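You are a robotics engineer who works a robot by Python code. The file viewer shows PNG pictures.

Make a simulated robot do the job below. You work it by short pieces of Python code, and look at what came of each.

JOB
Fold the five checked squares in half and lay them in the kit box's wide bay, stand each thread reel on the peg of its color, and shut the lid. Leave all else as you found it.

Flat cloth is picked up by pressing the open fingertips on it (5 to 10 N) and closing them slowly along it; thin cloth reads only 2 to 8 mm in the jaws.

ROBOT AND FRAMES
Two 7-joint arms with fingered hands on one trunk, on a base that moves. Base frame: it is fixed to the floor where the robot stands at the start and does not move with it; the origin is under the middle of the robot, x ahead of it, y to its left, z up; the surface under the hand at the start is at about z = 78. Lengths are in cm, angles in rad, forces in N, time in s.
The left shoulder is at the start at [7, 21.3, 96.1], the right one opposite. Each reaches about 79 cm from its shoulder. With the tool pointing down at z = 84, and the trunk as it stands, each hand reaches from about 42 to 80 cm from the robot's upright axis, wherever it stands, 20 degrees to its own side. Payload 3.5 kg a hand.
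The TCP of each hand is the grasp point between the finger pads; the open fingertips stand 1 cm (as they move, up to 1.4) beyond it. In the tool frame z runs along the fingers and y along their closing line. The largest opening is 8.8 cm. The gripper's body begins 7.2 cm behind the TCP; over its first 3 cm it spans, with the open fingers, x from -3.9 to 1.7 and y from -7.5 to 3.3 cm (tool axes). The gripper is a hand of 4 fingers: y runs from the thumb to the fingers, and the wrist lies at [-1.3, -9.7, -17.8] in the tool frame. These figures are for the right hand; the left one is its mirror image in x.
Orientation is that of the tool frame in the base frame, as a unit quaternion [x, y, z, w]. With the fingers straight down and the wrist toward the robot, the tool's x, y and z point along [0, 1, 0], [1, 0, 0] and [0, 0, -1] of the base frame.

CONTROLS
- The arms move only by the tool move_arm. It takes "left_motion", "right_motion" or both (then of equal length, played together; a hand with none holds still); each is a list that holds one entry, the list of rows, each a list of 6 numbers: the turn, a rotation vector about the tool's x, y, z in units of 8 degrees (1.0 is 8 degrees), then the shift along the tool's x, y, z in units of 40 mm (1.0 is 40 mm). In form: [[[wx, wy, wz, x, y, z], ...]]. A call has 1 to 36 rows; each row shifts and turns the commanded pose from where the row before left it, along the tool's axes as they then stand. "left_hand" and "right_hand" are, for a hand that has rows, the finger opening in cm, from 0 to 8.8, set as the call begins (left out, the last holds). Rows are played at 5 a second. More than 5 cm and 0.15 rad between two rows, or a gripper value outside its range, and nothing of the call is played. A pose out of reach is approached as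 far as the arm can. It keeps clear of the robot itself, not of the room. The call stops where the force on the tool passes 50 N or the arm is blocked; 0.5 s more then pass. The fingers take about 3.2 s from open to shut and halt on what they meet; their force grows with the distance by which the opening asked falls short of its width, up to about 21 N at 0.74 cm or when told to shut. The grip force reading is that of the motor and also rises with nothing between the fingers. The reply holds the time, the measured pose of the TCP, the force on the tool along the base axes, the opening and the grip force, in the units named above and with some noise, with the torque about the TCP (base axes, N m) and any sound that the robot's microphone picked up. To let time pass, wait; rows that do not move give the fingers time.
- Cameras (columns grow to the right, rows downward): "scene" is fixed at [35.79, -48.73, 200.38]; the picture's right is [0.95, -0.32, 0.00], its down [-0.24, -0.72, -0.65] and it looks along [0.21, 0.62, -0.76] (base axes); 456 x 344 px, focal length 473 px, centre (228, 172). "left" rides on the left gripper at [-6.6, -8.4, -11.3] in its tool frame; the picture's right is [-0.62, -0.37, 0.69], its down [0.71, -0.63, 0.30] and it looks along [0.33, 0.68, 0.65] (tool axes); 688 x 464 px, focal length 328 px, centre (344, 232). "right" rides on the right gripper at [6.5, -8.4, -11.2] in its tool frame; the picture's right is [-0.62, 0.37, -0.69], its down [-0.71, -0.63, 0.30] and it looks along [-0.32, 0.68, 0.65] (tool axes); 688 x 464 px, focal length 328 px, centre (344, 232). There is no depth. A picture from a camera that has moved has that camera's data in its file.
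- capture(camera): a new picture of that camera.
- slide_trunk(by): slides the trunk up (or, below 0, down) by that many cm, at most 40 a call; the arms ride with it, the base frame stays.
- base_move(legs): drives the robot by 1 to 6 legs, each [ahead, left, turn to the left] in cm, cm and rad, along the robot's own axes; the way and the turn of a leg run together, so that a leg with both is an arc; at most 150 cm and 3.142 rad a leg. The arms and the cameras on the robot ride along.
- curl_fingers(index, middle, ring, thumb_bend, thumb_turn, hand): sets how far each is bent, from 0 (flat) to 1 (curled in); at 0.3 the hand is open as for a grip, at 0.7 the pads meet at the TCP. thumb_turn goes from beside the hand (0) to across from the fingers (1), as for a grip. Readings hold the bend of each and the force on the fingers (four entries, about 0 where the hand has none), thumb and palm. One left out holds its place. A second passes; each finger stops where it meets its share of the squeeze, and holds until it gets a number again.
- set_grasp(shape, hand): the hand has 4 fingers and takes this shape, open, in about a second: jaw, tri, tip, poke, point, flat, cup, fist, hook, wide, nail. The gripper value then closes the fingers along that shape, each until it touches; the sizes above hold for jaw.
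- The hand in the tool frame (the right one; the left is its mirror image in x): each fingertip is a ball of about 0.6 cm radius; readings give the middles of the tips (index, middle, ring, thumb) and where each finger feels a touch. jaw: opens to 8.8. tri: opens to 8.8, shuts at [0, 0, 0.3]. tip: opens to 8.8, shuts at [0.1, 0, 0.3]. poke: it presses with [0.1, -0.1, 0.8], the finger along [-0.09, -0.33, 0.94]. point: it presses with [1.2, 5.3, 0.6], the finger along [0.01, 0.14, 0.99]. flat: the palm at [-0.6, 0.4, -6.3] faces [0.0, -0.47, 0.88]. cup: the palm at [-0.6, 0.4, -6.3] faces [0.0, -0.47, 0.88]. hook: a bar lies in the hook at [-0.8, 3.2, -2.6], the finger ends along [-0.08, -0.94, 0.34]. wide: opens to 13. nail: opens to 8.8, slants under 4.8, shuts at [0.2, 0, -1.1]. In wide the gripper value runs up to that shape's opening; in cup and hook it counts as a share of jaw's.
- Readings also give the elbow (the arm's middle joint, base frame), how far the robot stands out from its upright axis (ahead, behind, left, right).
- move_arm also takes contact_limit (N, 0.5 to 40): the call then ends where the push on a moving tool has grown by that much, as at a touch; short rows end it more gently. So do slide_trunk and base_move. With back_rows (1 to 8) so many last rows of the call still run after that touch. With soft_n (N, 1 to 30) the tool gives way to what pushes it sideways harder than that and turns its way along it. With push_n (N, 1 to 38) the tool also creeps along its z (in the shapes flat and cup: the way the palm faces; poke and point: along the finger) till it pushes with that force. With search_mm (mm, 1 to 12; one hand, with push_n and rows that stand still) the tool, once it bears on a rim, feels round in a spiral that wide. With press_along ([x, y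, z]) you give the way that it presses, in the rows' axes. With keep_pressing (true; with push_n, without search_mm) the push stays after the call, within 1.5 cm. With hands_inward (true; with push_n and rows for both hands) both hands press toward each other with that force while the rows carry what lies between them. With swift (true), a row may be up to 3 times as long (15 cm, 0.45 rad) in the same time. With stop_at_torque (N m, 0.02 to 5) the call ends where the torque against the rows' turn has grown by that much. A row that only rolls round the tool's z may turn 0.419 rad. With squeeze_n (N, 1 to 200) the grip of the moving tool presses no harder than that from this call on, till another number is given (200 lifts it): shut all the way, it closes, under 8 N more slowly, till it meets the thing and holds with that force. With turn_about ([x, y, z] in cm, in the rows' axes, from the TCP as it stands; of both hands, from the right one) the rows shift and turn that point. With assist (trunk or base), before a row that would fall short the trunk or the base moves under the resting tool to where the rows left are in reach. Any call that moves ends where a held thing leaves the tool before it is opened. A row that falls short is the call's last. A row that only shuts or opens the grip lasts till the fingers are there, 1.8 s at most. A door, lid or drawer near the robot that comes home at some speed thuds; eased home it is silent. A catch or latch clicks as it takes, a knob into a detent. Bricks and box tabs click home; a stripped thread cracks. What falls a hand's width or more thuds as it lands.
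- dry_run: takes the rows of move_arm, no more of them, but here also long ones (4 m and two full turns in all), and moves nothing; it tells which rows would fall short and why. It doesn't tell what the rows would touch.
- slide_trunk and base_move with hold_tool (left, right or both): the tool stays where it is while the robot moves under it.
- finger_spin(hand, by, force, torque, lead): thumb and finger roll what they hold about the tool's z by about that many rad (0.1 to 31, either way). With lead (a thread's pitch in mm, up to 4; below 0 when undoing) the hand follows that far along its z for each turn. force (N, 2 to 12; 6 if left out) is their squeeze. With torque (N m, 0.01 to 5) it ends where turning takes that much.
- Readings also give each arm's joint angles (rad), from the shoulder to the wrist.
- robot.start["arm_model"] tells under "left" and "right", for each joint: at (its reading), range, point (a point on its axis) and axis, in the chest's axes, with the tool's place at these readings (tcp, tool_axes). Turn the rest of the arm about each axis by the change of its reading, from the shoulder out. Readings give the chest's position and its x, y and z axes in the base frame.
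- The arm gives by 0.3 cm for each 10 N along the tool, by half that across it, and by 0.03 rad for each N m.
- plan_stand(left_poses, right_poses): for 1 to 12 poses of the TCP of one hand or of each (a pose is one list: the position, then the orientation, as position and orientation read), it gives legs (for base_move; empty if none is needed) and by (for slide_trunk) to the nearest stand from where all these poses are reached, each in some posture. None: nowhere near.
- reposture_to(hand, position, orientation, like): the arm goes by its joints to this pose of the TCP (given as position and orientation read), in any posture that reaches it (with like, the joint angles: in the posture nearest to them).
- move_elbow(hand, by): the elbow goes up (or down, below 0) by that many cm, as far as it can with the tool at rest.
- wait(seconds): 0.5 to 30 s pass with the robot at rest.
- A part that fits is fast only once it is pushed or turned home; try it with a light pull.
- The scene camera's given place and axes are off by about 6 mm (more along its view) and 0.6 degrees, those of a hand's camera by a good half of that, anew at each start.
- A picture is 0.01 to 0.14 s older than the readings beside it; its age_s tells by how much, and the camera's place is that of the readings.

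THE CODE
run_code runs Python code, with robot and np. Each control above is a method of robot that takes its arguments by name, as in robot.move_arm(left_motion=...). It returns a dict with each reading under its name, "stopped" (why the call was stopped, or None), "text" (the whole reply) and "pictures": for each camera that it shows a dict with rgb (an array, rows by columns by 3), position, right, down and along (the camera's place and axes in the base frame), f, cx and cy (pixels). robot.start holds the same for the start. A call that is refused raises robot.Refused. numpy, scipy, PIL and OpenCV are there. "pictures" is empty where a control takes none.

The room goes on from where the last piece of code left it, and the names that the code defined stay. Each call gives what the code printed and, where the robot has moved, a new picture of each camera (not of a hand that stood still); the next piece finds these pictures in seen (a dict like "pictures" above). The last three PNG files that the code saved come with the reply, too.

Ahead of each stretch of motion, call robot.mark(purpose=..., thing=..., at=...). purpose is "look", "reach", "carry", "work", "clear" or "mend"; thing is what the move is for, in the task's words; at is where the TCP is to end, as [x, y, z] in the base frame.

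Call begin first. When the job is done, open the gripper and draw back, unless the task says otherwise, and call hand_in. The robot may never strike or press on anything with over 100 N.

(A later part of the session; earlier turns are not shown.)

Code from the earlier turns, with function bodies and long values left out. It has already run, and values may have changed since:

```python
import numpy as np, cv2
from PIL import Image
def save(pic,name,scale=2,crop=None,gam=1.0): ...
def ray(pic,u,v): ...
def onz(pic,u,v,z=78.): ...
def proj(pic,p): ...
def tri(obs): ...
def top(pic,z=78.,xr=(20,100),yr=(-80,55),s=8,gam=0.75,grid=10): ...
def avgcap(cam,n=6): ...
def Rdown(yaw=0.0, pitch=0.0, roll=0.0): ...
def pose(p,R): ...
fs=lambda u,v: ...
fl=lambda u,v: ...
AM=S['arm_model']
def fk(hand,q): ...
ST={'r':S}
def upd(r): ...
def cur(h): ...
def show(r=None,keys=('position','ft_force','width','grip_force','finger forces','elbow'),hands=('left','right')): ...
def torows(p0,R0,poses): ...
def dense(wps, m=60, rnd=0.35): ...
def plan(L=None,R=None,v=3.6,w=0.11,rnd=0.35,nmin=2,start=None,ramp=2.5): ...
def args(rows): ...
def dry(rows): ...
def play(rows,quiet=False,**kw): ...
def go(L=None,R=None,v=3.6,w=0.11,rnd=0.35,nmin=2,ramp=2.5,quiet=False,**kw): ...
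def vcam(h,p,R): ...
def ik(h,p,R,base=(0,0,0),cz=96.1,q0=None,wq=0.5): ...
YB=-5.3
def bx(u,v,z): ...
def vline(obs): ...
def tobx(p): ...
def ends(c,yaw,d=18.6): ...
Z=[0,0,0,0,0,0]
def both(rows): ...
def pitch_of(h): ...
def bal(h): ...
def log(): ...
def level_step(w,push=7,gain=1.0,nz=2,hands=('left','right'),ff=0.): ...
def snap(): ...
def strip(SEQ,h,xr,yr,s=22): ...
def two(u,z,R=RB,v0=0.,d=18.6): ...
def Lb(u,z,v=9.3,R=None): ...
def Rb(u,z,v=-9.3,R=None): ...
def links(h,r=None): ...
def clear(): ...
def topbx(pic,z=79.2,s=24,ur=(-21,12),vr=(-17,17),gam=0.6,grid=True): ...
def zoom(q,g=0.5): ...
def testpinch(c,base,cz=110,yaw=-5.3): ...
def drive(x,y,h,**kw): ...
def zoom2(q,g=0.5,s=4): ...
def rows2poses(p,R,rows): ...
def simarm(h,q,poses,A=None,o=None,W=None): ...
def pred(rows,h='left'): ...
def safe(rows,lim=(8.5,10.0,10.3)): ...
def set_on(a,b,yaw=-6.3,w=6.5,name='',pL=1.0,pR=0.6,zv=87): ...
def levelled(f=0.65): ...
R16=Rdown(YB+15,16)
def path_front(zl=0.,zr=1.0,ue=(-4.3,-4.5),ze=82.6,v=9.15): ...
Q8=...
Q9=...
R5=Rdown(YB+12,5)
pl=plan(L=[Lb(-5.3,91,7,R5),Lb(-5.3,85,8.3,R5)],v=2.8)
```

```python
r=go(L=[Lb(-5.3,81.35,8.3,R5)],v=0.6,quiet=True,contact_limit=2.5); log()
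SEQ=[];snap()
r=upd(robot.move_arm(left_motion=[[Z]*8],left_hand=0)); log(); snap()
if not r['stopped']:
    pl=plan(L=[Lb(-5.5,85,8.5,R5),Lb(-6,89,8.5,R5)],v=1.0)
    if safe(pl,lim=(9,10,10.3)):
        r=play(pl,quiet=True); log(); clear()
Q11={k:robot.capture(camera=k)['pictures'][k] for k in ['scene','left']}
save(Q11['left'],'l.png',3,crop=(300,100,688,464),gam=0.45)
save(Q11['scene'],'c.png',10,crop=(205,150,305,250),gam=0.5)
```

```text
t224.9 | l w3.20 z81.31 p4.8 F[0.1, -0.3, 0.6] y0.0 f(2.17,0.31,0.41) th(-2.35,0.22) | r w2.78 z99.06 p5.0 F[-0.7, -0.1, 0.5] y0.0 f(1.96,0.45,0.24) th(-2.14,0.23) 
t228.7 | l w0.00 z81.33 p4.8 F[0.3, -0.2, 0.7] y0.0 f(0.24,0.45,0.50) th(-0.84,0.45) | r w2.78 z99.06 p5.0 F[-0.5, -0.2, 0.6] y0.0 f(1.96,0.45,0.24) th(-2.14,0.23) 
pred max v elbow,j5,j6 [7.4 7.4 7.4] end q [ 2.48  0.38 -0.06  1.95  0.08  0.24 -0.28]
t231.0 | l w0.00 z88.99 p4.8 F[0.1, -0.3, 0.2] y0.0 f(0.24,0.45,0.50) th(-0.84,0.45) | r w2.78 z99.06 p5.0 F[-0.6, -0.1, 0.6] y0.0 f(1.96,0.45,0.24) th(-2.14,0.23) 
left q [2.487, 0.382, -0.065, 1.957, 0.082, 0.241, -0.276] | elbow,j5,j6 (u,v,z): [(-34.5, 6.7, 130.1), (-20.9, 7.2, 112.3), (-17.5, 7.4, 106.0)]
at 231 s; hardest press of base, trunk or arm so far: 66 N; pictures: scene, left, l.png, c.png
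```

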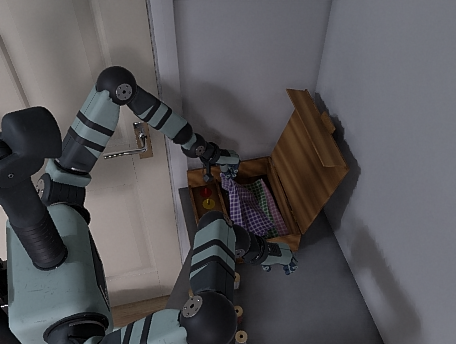

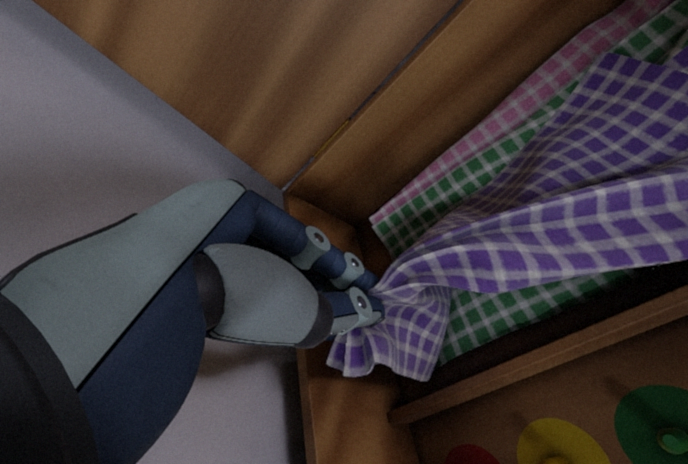

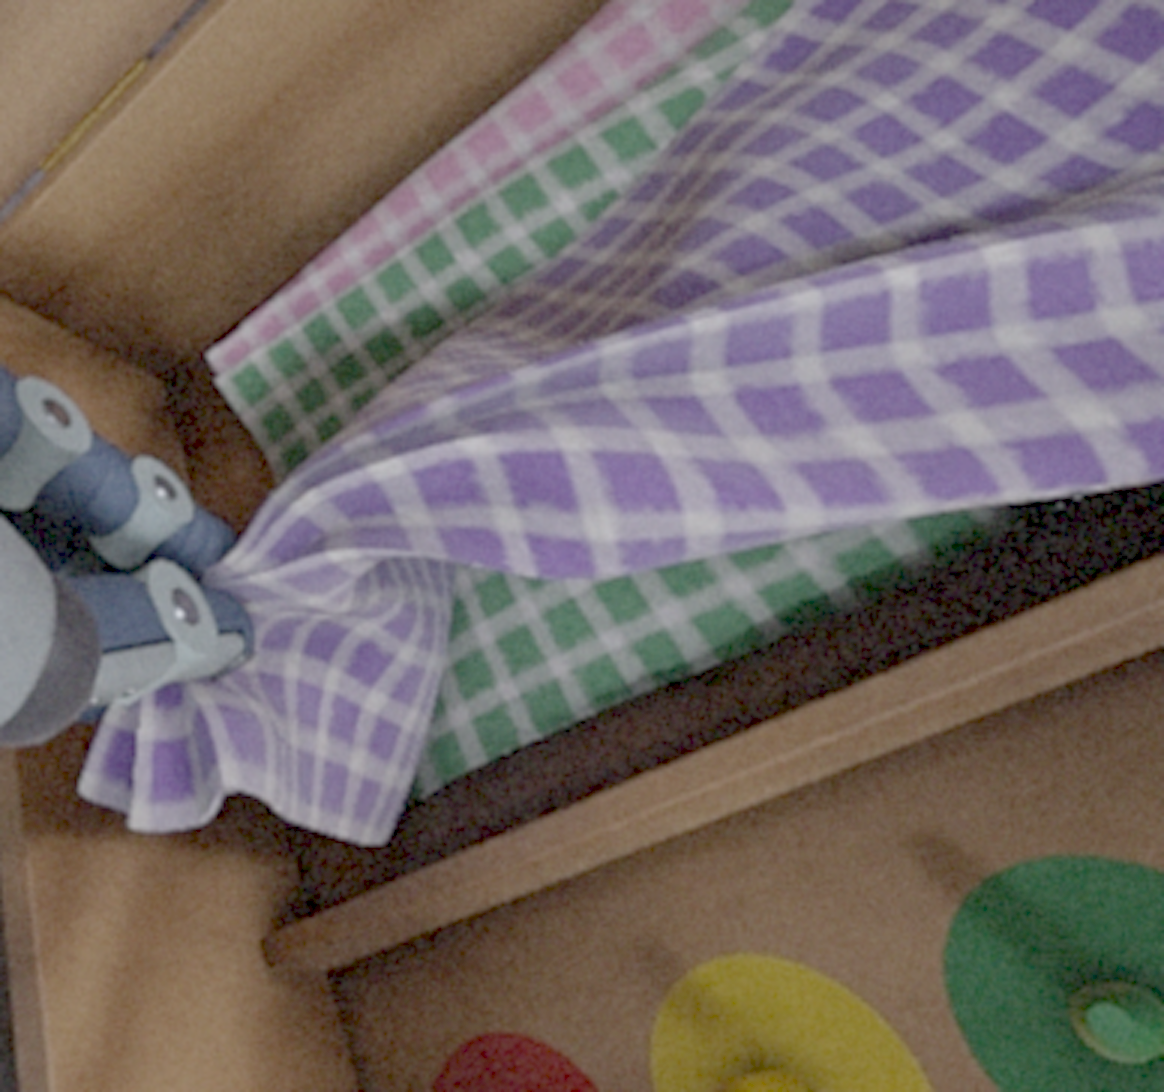

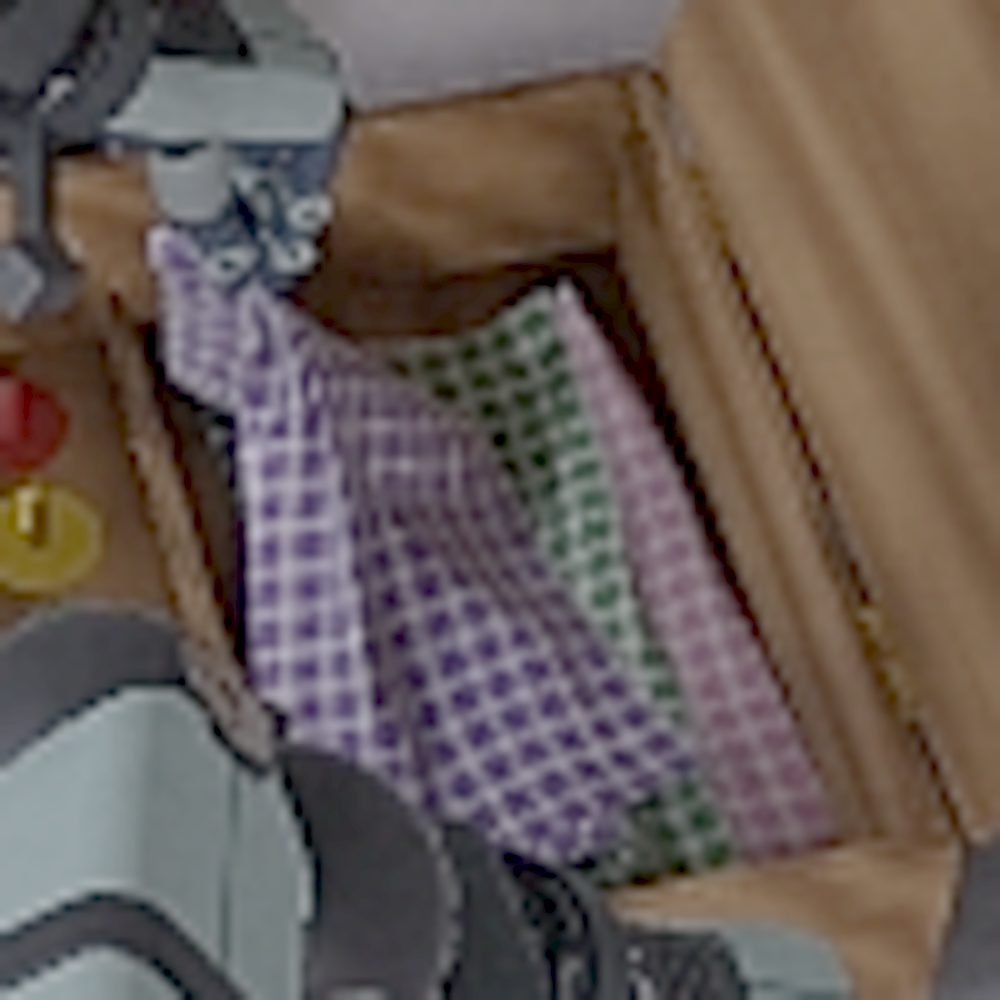

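```python
Q11={k:avgcap(k,4) for k in ['scene','left','right']}
Image.fromarray(np.hstack([topbx(Q11[k],s=22,ur=(-13,11),vr=(-16,14),z=81.5) for k in ['scene','left']])).save('a.png')
save(Q11['left'],'l.png',2,gam=0.45)
```

```text
at 231 s; hardest press of base, trunk or arm so far: 66 N; pictures: a.png, l.png
```

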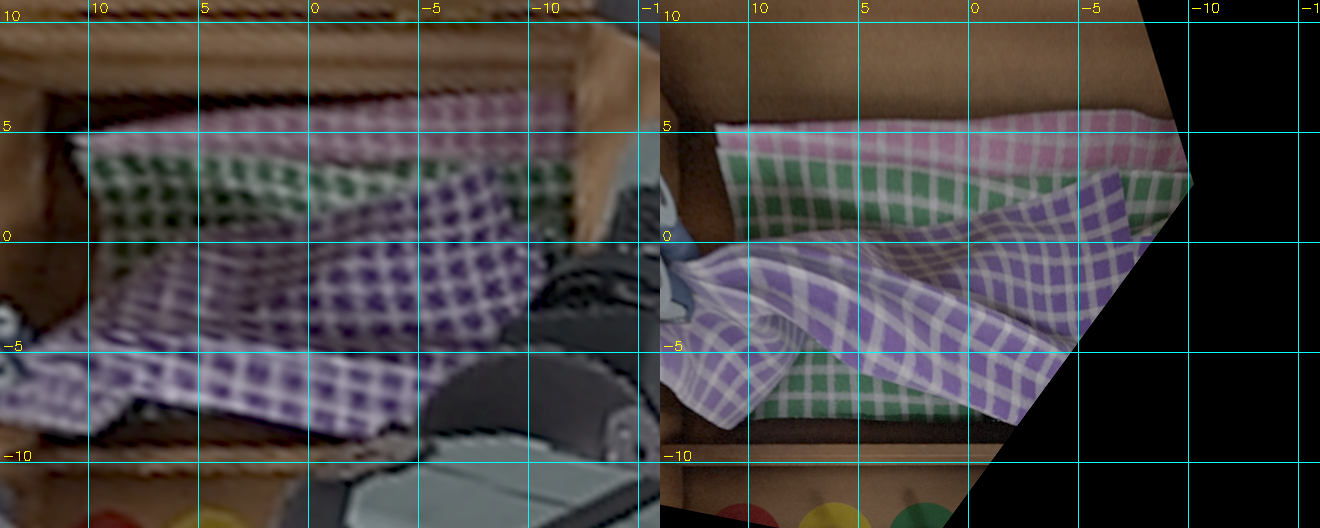

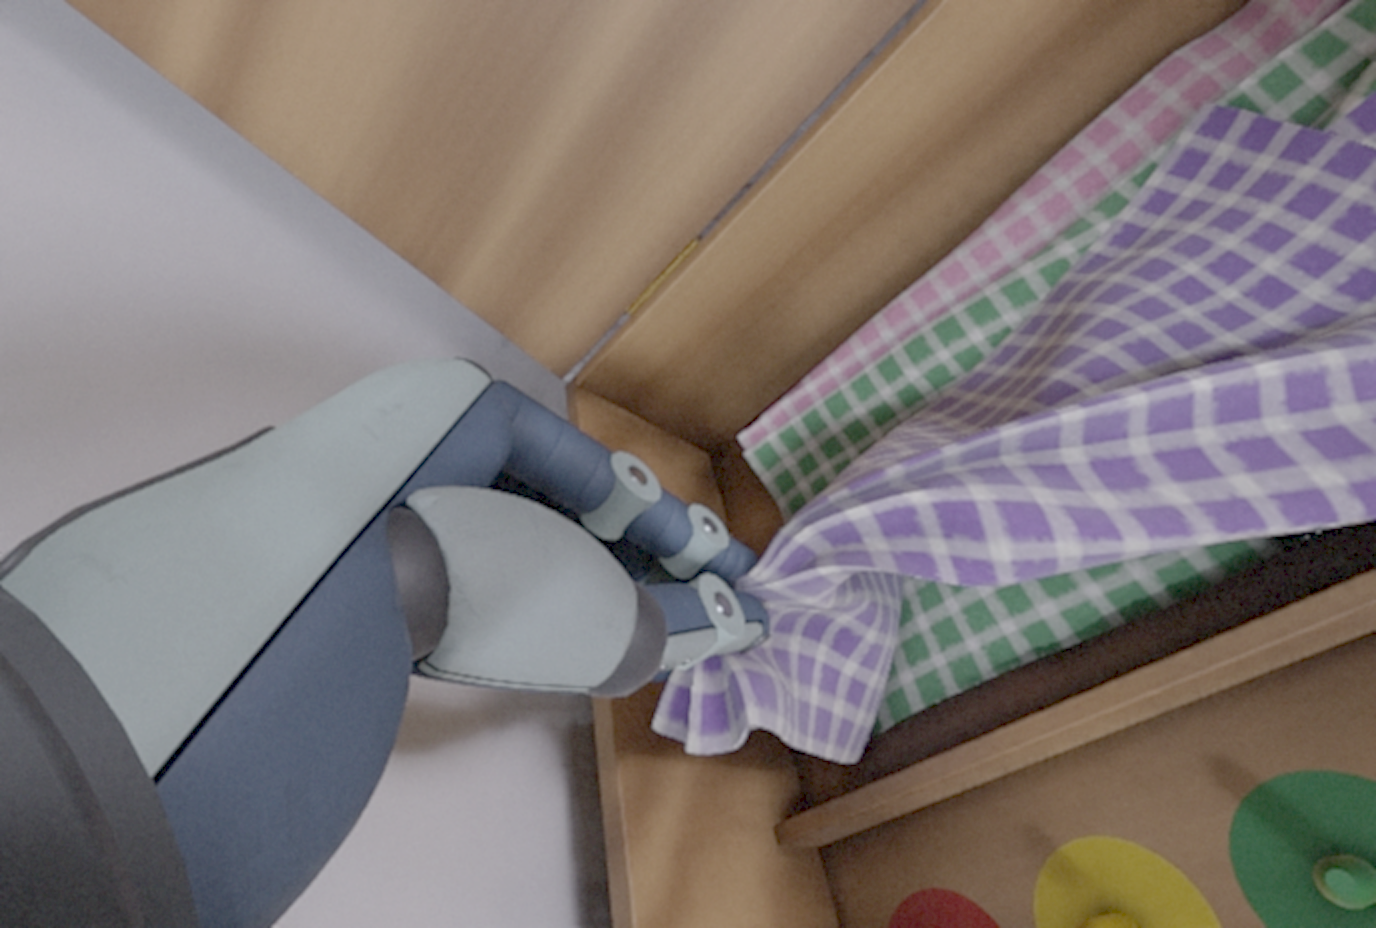

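```python
pl=plan(R=[Rb(-5.5,95,-14,R5),Rb(-6.5,87,-10.2,R5)],v=2.6)
if safe(pl):
    robot.mark(purpose='mend',thing='purple checked square (take its right end)',at=list(bx(-7,-7,82.5)))
    r=play(pl,quiet=True); log()
    Q12={k:avgcap(k,4) for k in ['scene','left','right']}
    save(Q12['right'],'r.png',3,crop=(0,40,420,464),gam=0.45)
    Image.fromarray(np.hstack([topbx(Q12[k],s=22,ur=(-13,8),vr=(-16,10),z=82) for k in ['scene','right']])).save('a.png')
```

```text
t233.9 | l w0.00 z89.00 p4.8 F[0.1, -0.2, 0.3] y0.0 f(0.21,0.45,0.39) th(-0.84,0.45) | r w2.78 z87.10 p5.2 F[-0.2, 0.0, 0.7] y0.0 f(1.96,0.45,0.24) th(-2.14,0.23)
at 234 s; hardest press of base, trunk or arm so far: 66 N; pictures: scene, right, r.png, a.png
```

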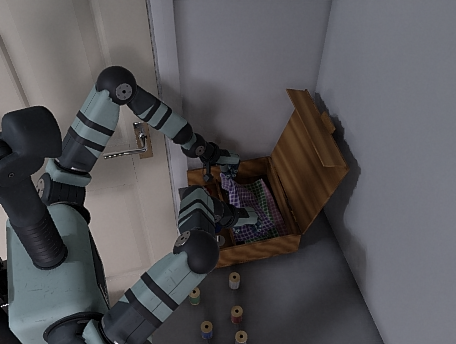

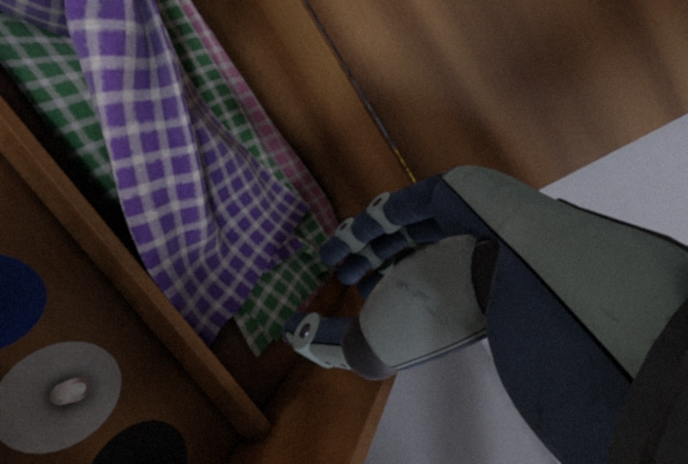

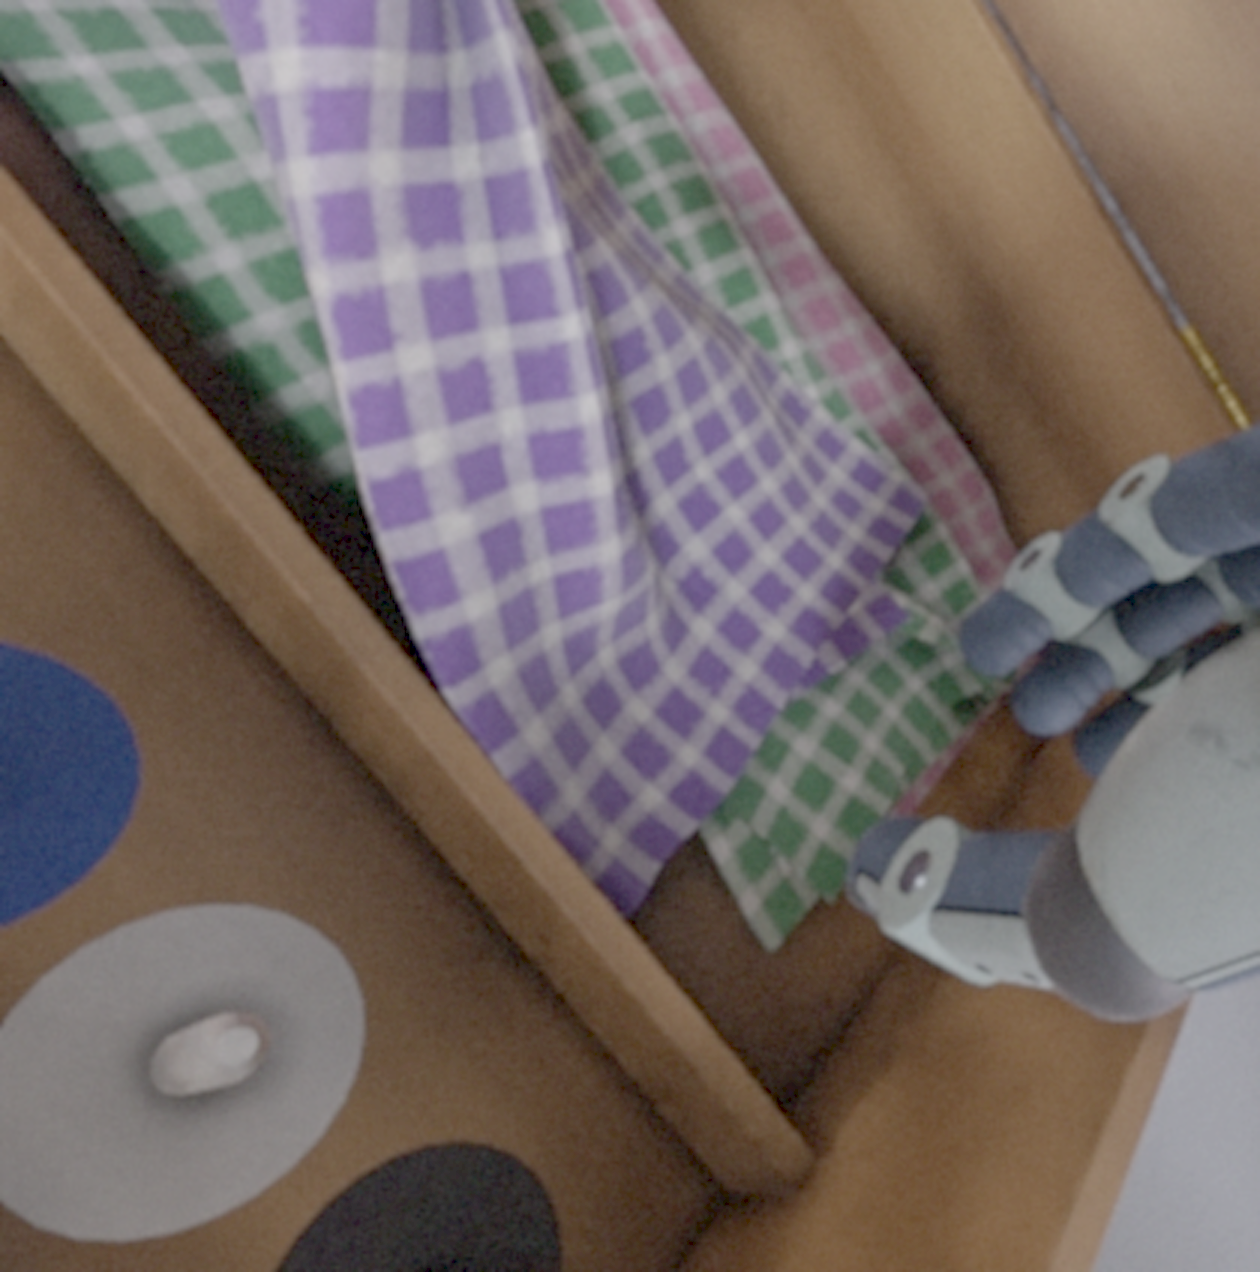

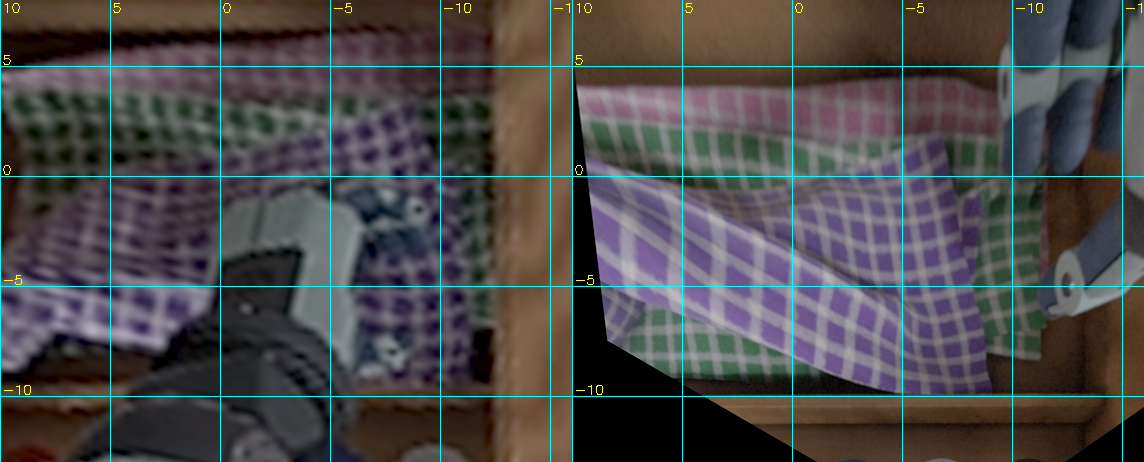

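```python
pl=plan(L=[Lb(1.0,88.5,9.0,R5)],v=1.2)
if safe(pl):
    r=play(pl,quiet=True); log()
    Q13={k:avgcap(k,4) for k in ['scene','left','right']}
    save(Q13['right'],'r.png',3,crop=(0,0,420,420),gam=0.45)
    Image.fromarray(np.hstack([topbx(Q13[k],s=22,ur=(-13,8),vr=(-14,10),z=82) for k in ['scene','left','right']])).save('a.png')
```

```text
pred max v elbow,j5,j6 [6.8 7.3 7.9] end q [ 2.3   0.33  0.02  1.63  0.09  0.08 -0.23]
t235.9 | l w0.00 z88.57 p5.2 F[-0.1, -0.2, 0.3] y0.0 f(0.21,0.45,0.39) th(-0.84,0.45) | r w2.78 z87.10 p5.2 F[-0.5, -0.1, 0.6] y0.0 f(1.96,0.45,0.24) th(-2.14,0.23)
at 236 s; hardest press of base, trunk or arm so far: 66 N; pictures: scene, left, r.png, a.png
```

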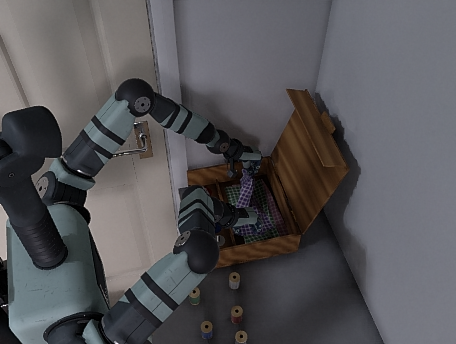

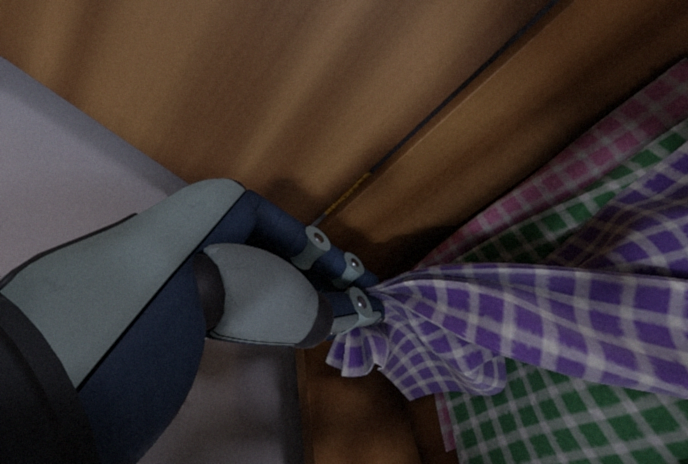

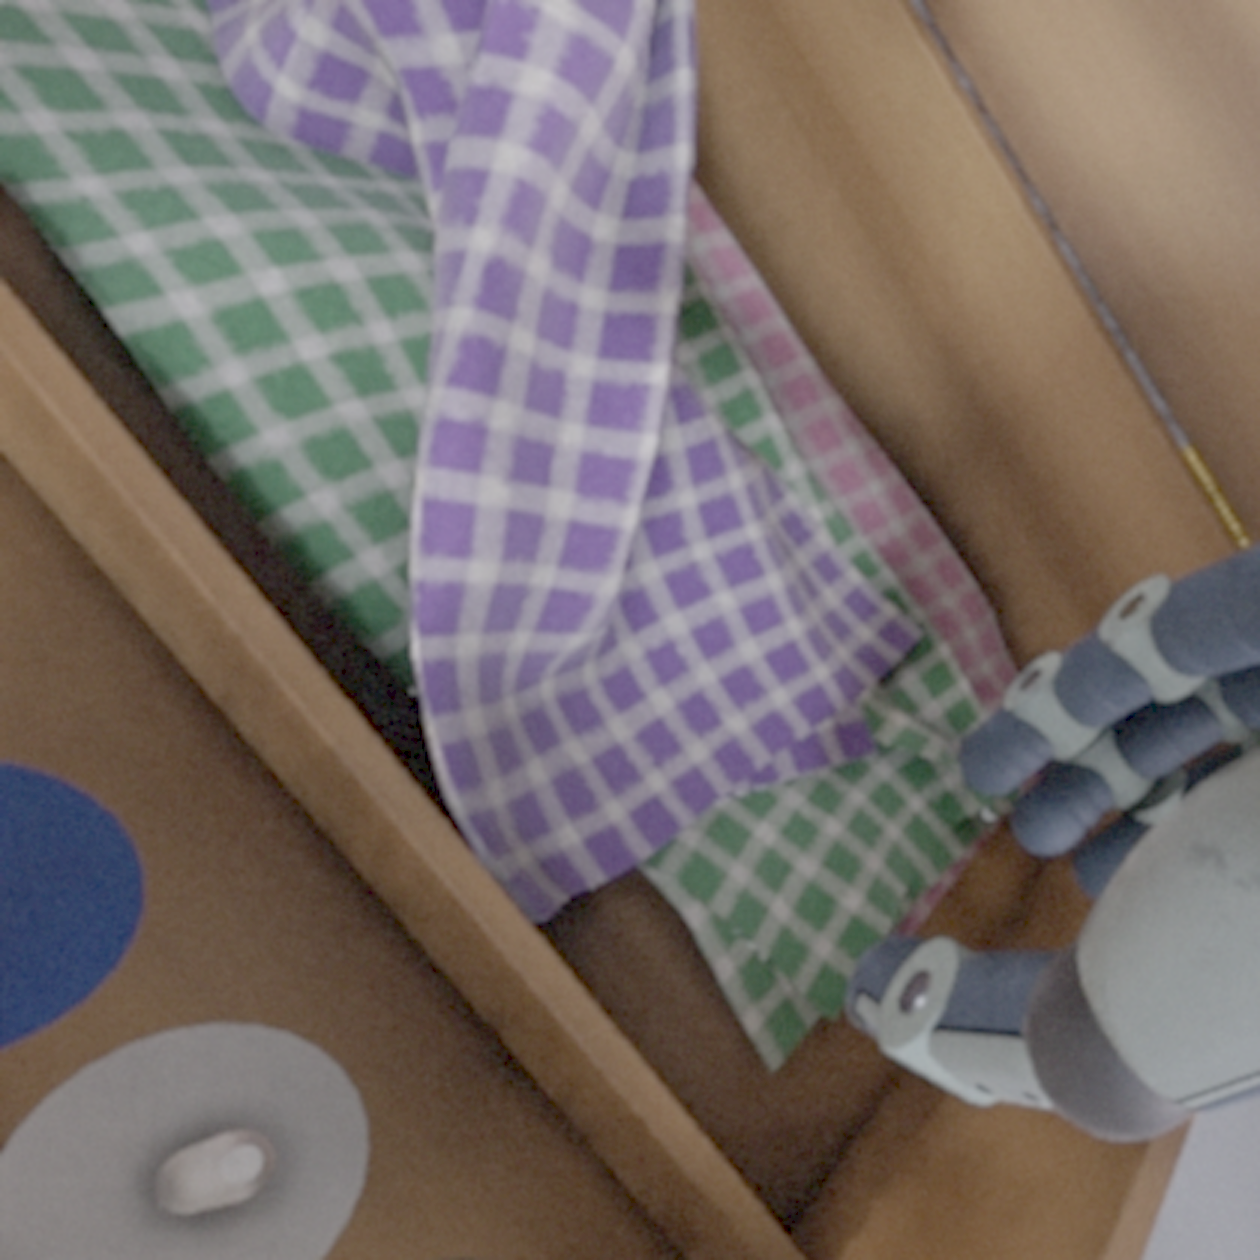

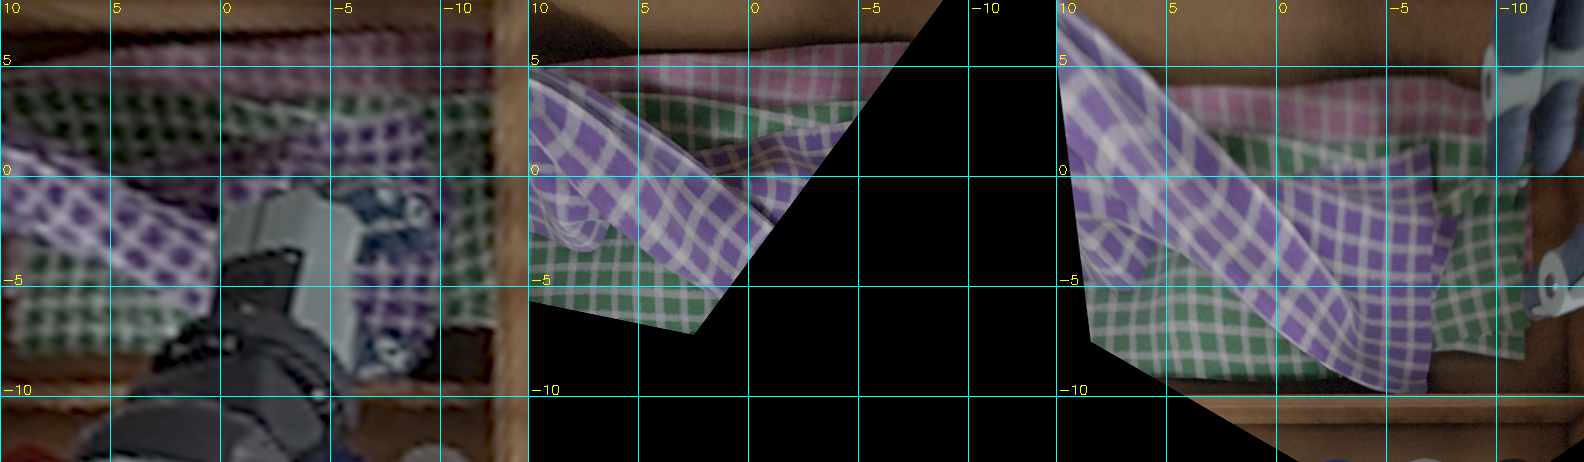

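```python
robot.mark(purpose='mend',thing='purple checked square (spread it on the table)',at=[69,0,112])
R0_=Rdown(0,8)
pl=plan(L=[Lb(0,97,5.5,R5),Lb(-2,113,0,R5),([69,1,113.5],R0_)],R=[Rb(-6.5,95,-16,R5),([63,-10,100],Rdown(-5,5)),([60,-24,98],Rdown(-5,5))],v=2.6)
if safe(pl):
    r=play(pl,quiet=True); log(); clear()
    Q14={k:avgcap(k,2) for k in ['scene','left','right']}
    save(Q14['scene'],'s.png',6,crop=(190,150,370,344),gam=0.55)
    save(Q14['left'],'l.png',2,gam=0.5); save(Q14['right'],'r.png',2,gam=0.5)
```

```text
pred max v elbow,j5,j6 [5.4 7.  7.8] end q [ 2.46 -0.26  1.07  1.03  1.16 -0.35 -0.23]
t237.2 | l w0.00 z88.50 p5.2 F[0.0, -0.3, 0.4] y0.0 f(0.21,0.45,0.39) th(-0.84,0.45) | r w2.78 z87.08 p5.1 F[-0.5, 0.1, 0.3] y0.0 f(1.96,0.45,0.24) th(-2.14,0.23) stopped in row 1 (left hand): the arm was blocked (forearm on something outside); the commanded pose is now the measured one
left q [2.257, 0.585, 0.354, 1.628, 0.393, 0.138, -0.475] | elbow,j5,j6 (u,v,z): [(-32.7, 11.3, 124.0), (-14.7, 7.4, 111.4), (-10.5, 7.8, 105.5)]
at 237 s; hardest press of base, trunk or arm so far: 66 N; pictures: scene, s.png, l.png, r.png
```

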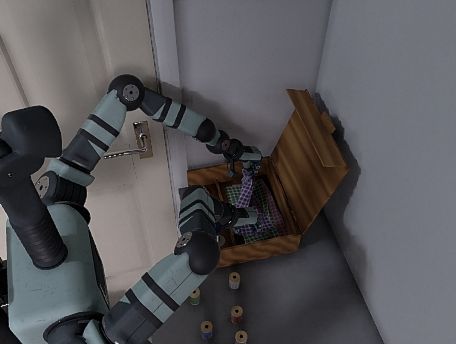

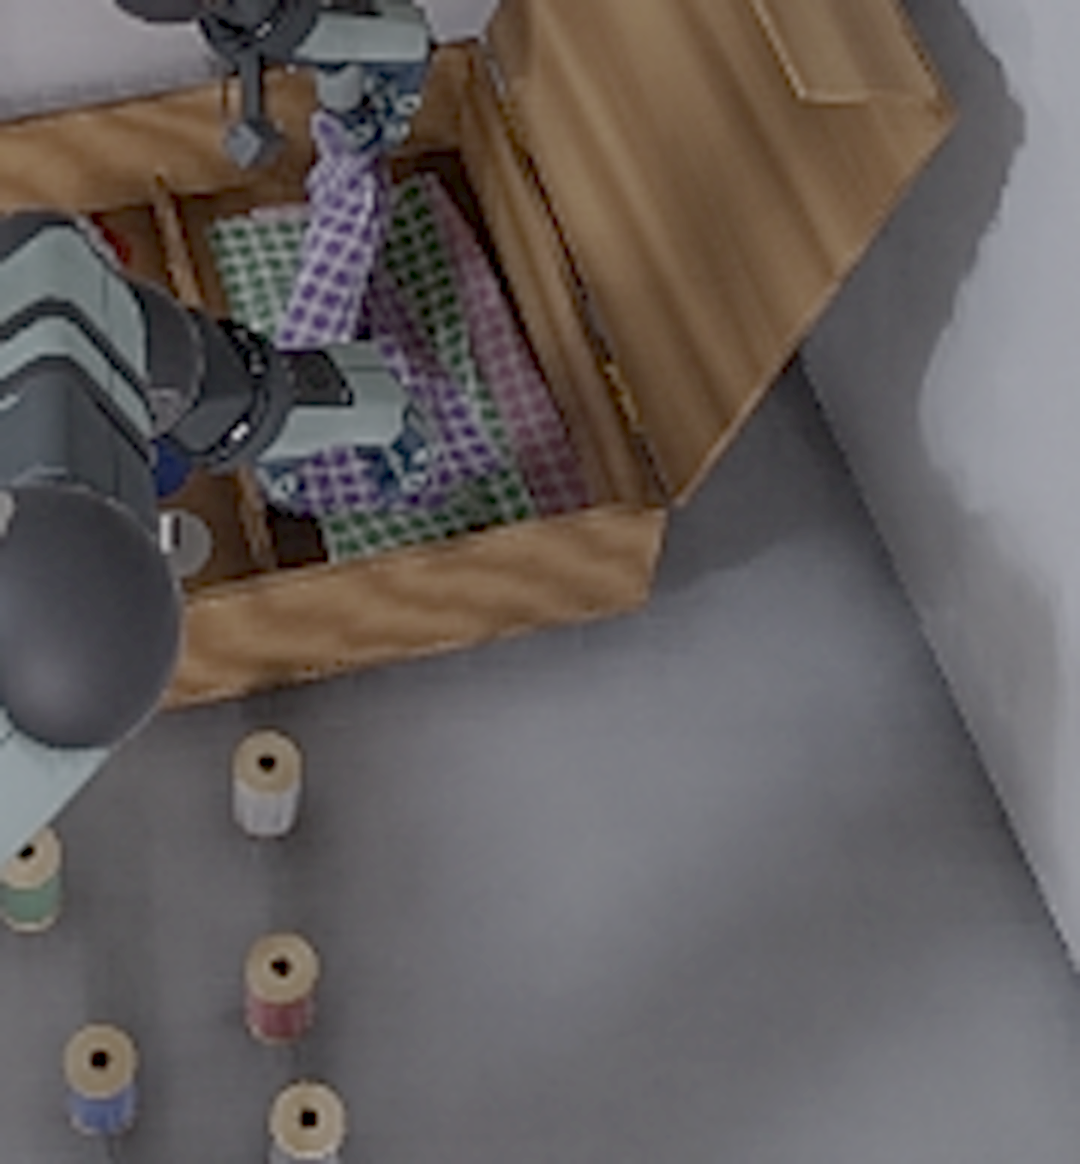

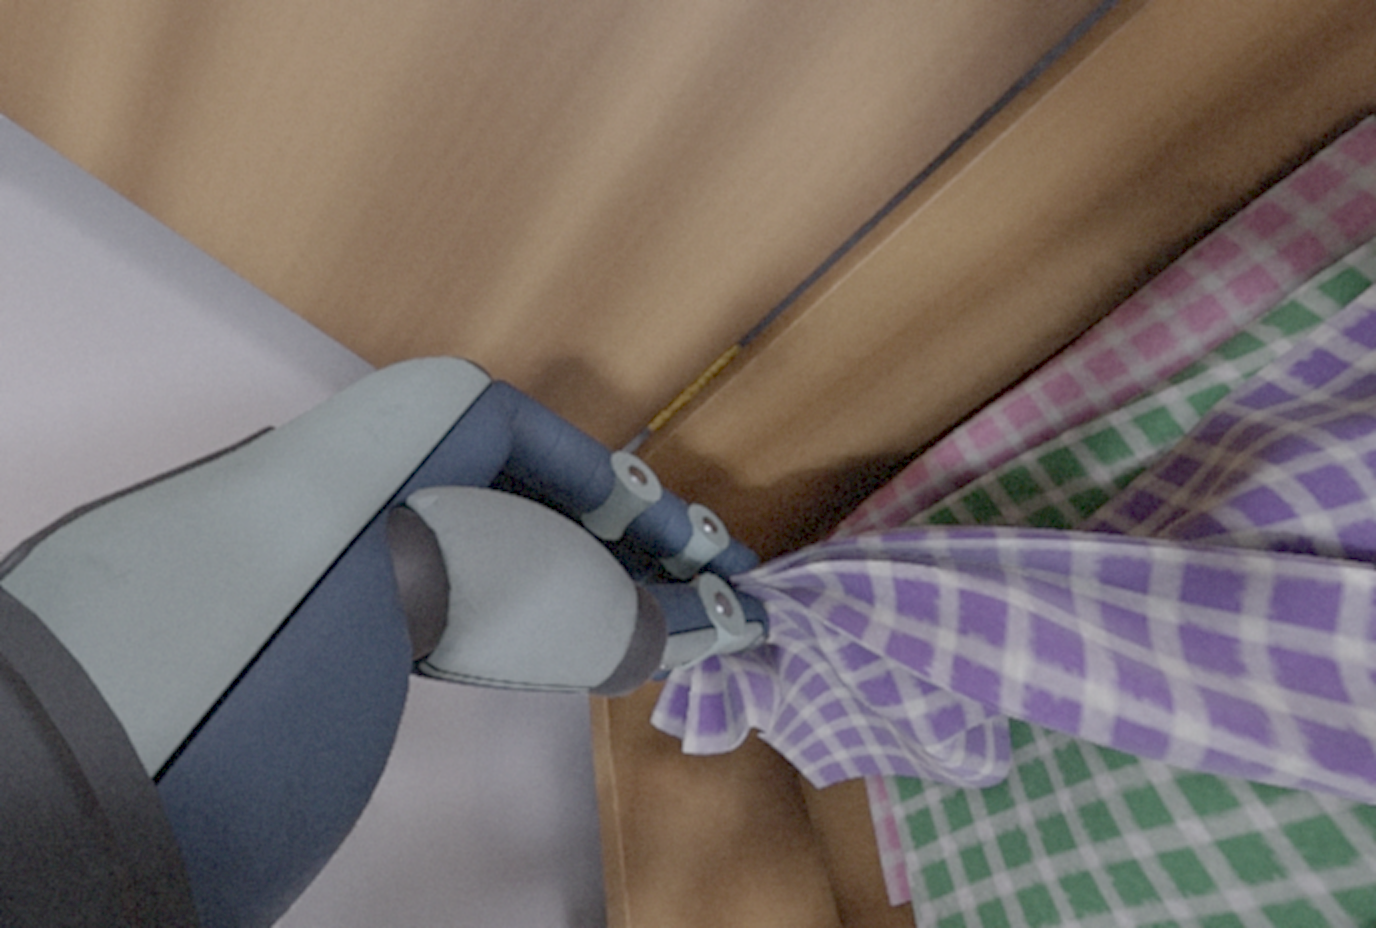

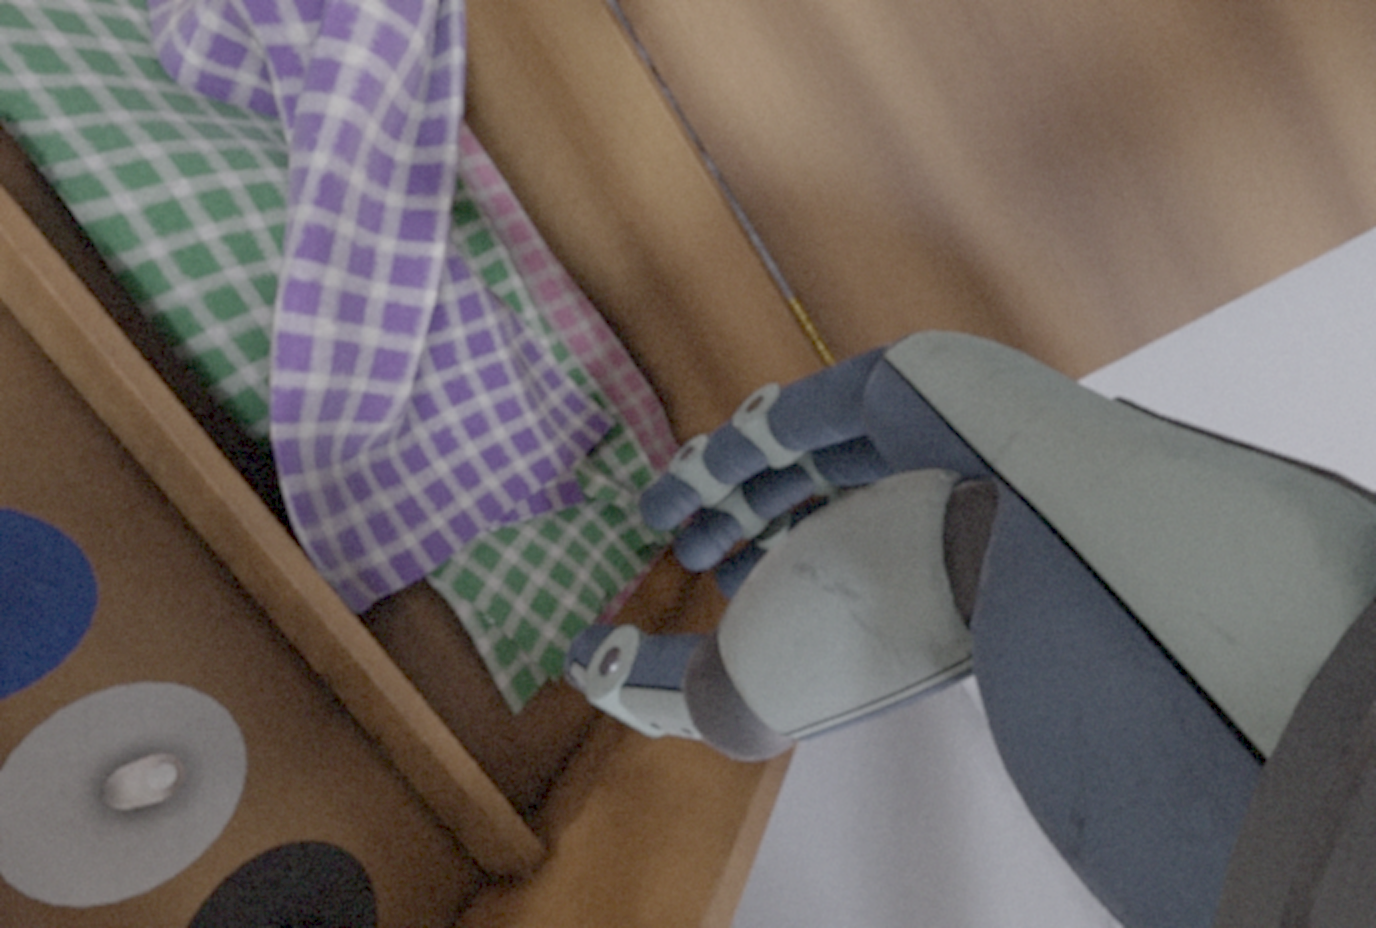

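```python
print([l for l in ST['r']['text'].split('\n') if not l.startswith(('left_','right_'))])
robot.mark(purpose='mend',thing='left elbow clear of the door',at=list(cur('left')[0]))
r=upd(robot.move_elbow(hand='left',by=4)); show(r); clear()
def pred(rows,h='left'):
    o=simarm(h,ST['r'][h+'_joint angles'],rows2poses(*cur(h),rows[h]))
    v=np.array([[tobx(p[i])[1] for i in (3,4,5)] for q,p in o]); Q=np.array([q for q,p in o]); rg=np.array(AM[h]['range'])
    m=np.minimum(Q-rg[:,0],rg[:,1]-Q).min(0)
    print('pred max v',v.max(0),'end q',Q[-1].round(2),'least margin %.2f at j%d'%(m.min(),m.argmin()+1)); return v.max(0),m
def safe(rows,lim=(8.5,10.0,10.3),marg=0.22):
    d_=robot.dry_run(**args(rows))
    if 'every row' not in d_['text']: print(d_['text']); return False
    ex=[l for l in d_['text'].split('\n') if 'fingertips' not in l and l!='every row is in reach']
    if ex: print('dry:',ex)
    if 'left' in rows:
        v,m=pred(rows)
        if (v>np.array(lim)).any(): print('TOO NEAR THE WALL'); return False
        if v[0]>-14 and m.min()<marg: print('NEAR A JOINT LIMIT BY THE WALL'); return False
    return True
```

```text
['clock: 237.2', "left joints allow a turn about the tool's z of: [1.745, -1.396]", "right joints allow a turn about the tool's z of: [0.349, -2.269]", 'the left forearm leant on something, up to 18 N', 'trunk travel left (down, up): [-66.5, 17.5]', 'robot x, y, heading: [12.29, 8.85, -0.0]', 'stands out: [65.0, 26.0, 44.0, 28.0]', 'chest position: [12.54, 9.04, 110.23]', 'chest axes: [[1.0, -0.0005, -0.0035], [0.0005, 1.0, -0.0017], [0.0035, 0.0017, 1.0]]', 'hardest press of base, trunk or arm so far: 66 N', 'stops so far: 2', 'stopped in row 1 (left hand): the arm was blocked (forearm on something outside); the commanded pose is now the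 measured one']
t 238.2 stopped: None | base [12.3, 8.85, -0.0] chest z 110.26 out [65.0, 26.0, 38.0, 28.0]
  left {'position': [73.86, 40.07, 88.5], 'ft_force': [0.1, -0.2, 0.4], 'width': 0.0, 'grip_force': 20.7, 'finger forces': [0.1, 0.0, 0.1, 0.0, 0.1, 0.0], 'elbow': [41.6, 40.39, 126.7]}
  right {'position': [64.74, 21.9, 87.09], 'ft_force': [-0.6, -0.1, 0.6], 'width': 2.78, 'grip_force': 0.1, 'finger forces': [0.1, 0.0, 0.1, 0.0, 0.0, 0.0], 'elbow': [44.91, -1.0, 119.41]}
  >> ['hardest press of base, trunk or arm so far: 66 N', 'stops so far: 2']
left q [2.309, 0.363, 0.058, 1.644, 0.127, 0.099, -0.269] | elbow,j5,j6 (u,v,z): [(-30.9, 6.3, 126.7), (-14.8, 7.0, 111.3), (-10.5, 7.6, 105.5)]
at 238 s; hardest press of base, trunk or arm so far: 66 N; pictures: scene
```

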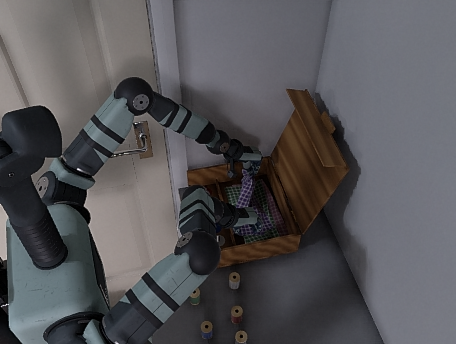

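```python
robot.mark(purpose='mend',thing='purple checked square (spread it on the table)',at=[69,-3,113])
pl=plan(L=[Lb(1,97,5.5,R5),Lb(1.5,113,-3,Rdown(0,8))],R=[Rb(-6.5,95,-16,R5),([62,-4,98],Rdown(-2,5))],v=2.6)
if safe(pl,marg=0.19):
    r=play(pl,quiet=True); log(); clear()
    Q14={k:avgcap(k,2) for k in ['scene','left','right']}
    save(Q14['scene'],'s.png',6,crop=(180,110,340,290),gam=0.55)
    save(Q14['left'],'l.png',2,gam=0.5)
```

```text
pred max v [6.1 6.9 7.6] end q [ 2.76  0.14  0.23  1.55  0.29 -0.41 -0.16] least margin 0.21 at j1
t242.2 | l w0.00 z112.96 p7.8 F[0.2, -0.2, 0.2] y0.0 f(0.21,0.45,0.39) th(-0.84,0.45) | r w2.78 z97.91 p5.1 F[-0.4, -0.1, 0.6] y0.0 f(1.96,0.45,0.24) th(-2.14,0.23) 
left q [2.765, 0.134, 0.227, 1.555, 0.291, -0.419, -0.15] | elbow,j5,j6 (u,v,z): [(-39.3, -1.7, 136.4), (-17.5, -4.2, 132.1), (-10.8, -3.2, 129.5)]
at 244 s; hardest press of base, trunk or arm so far: 66 N; pictures: scene, right, left, s.png, l.png
```

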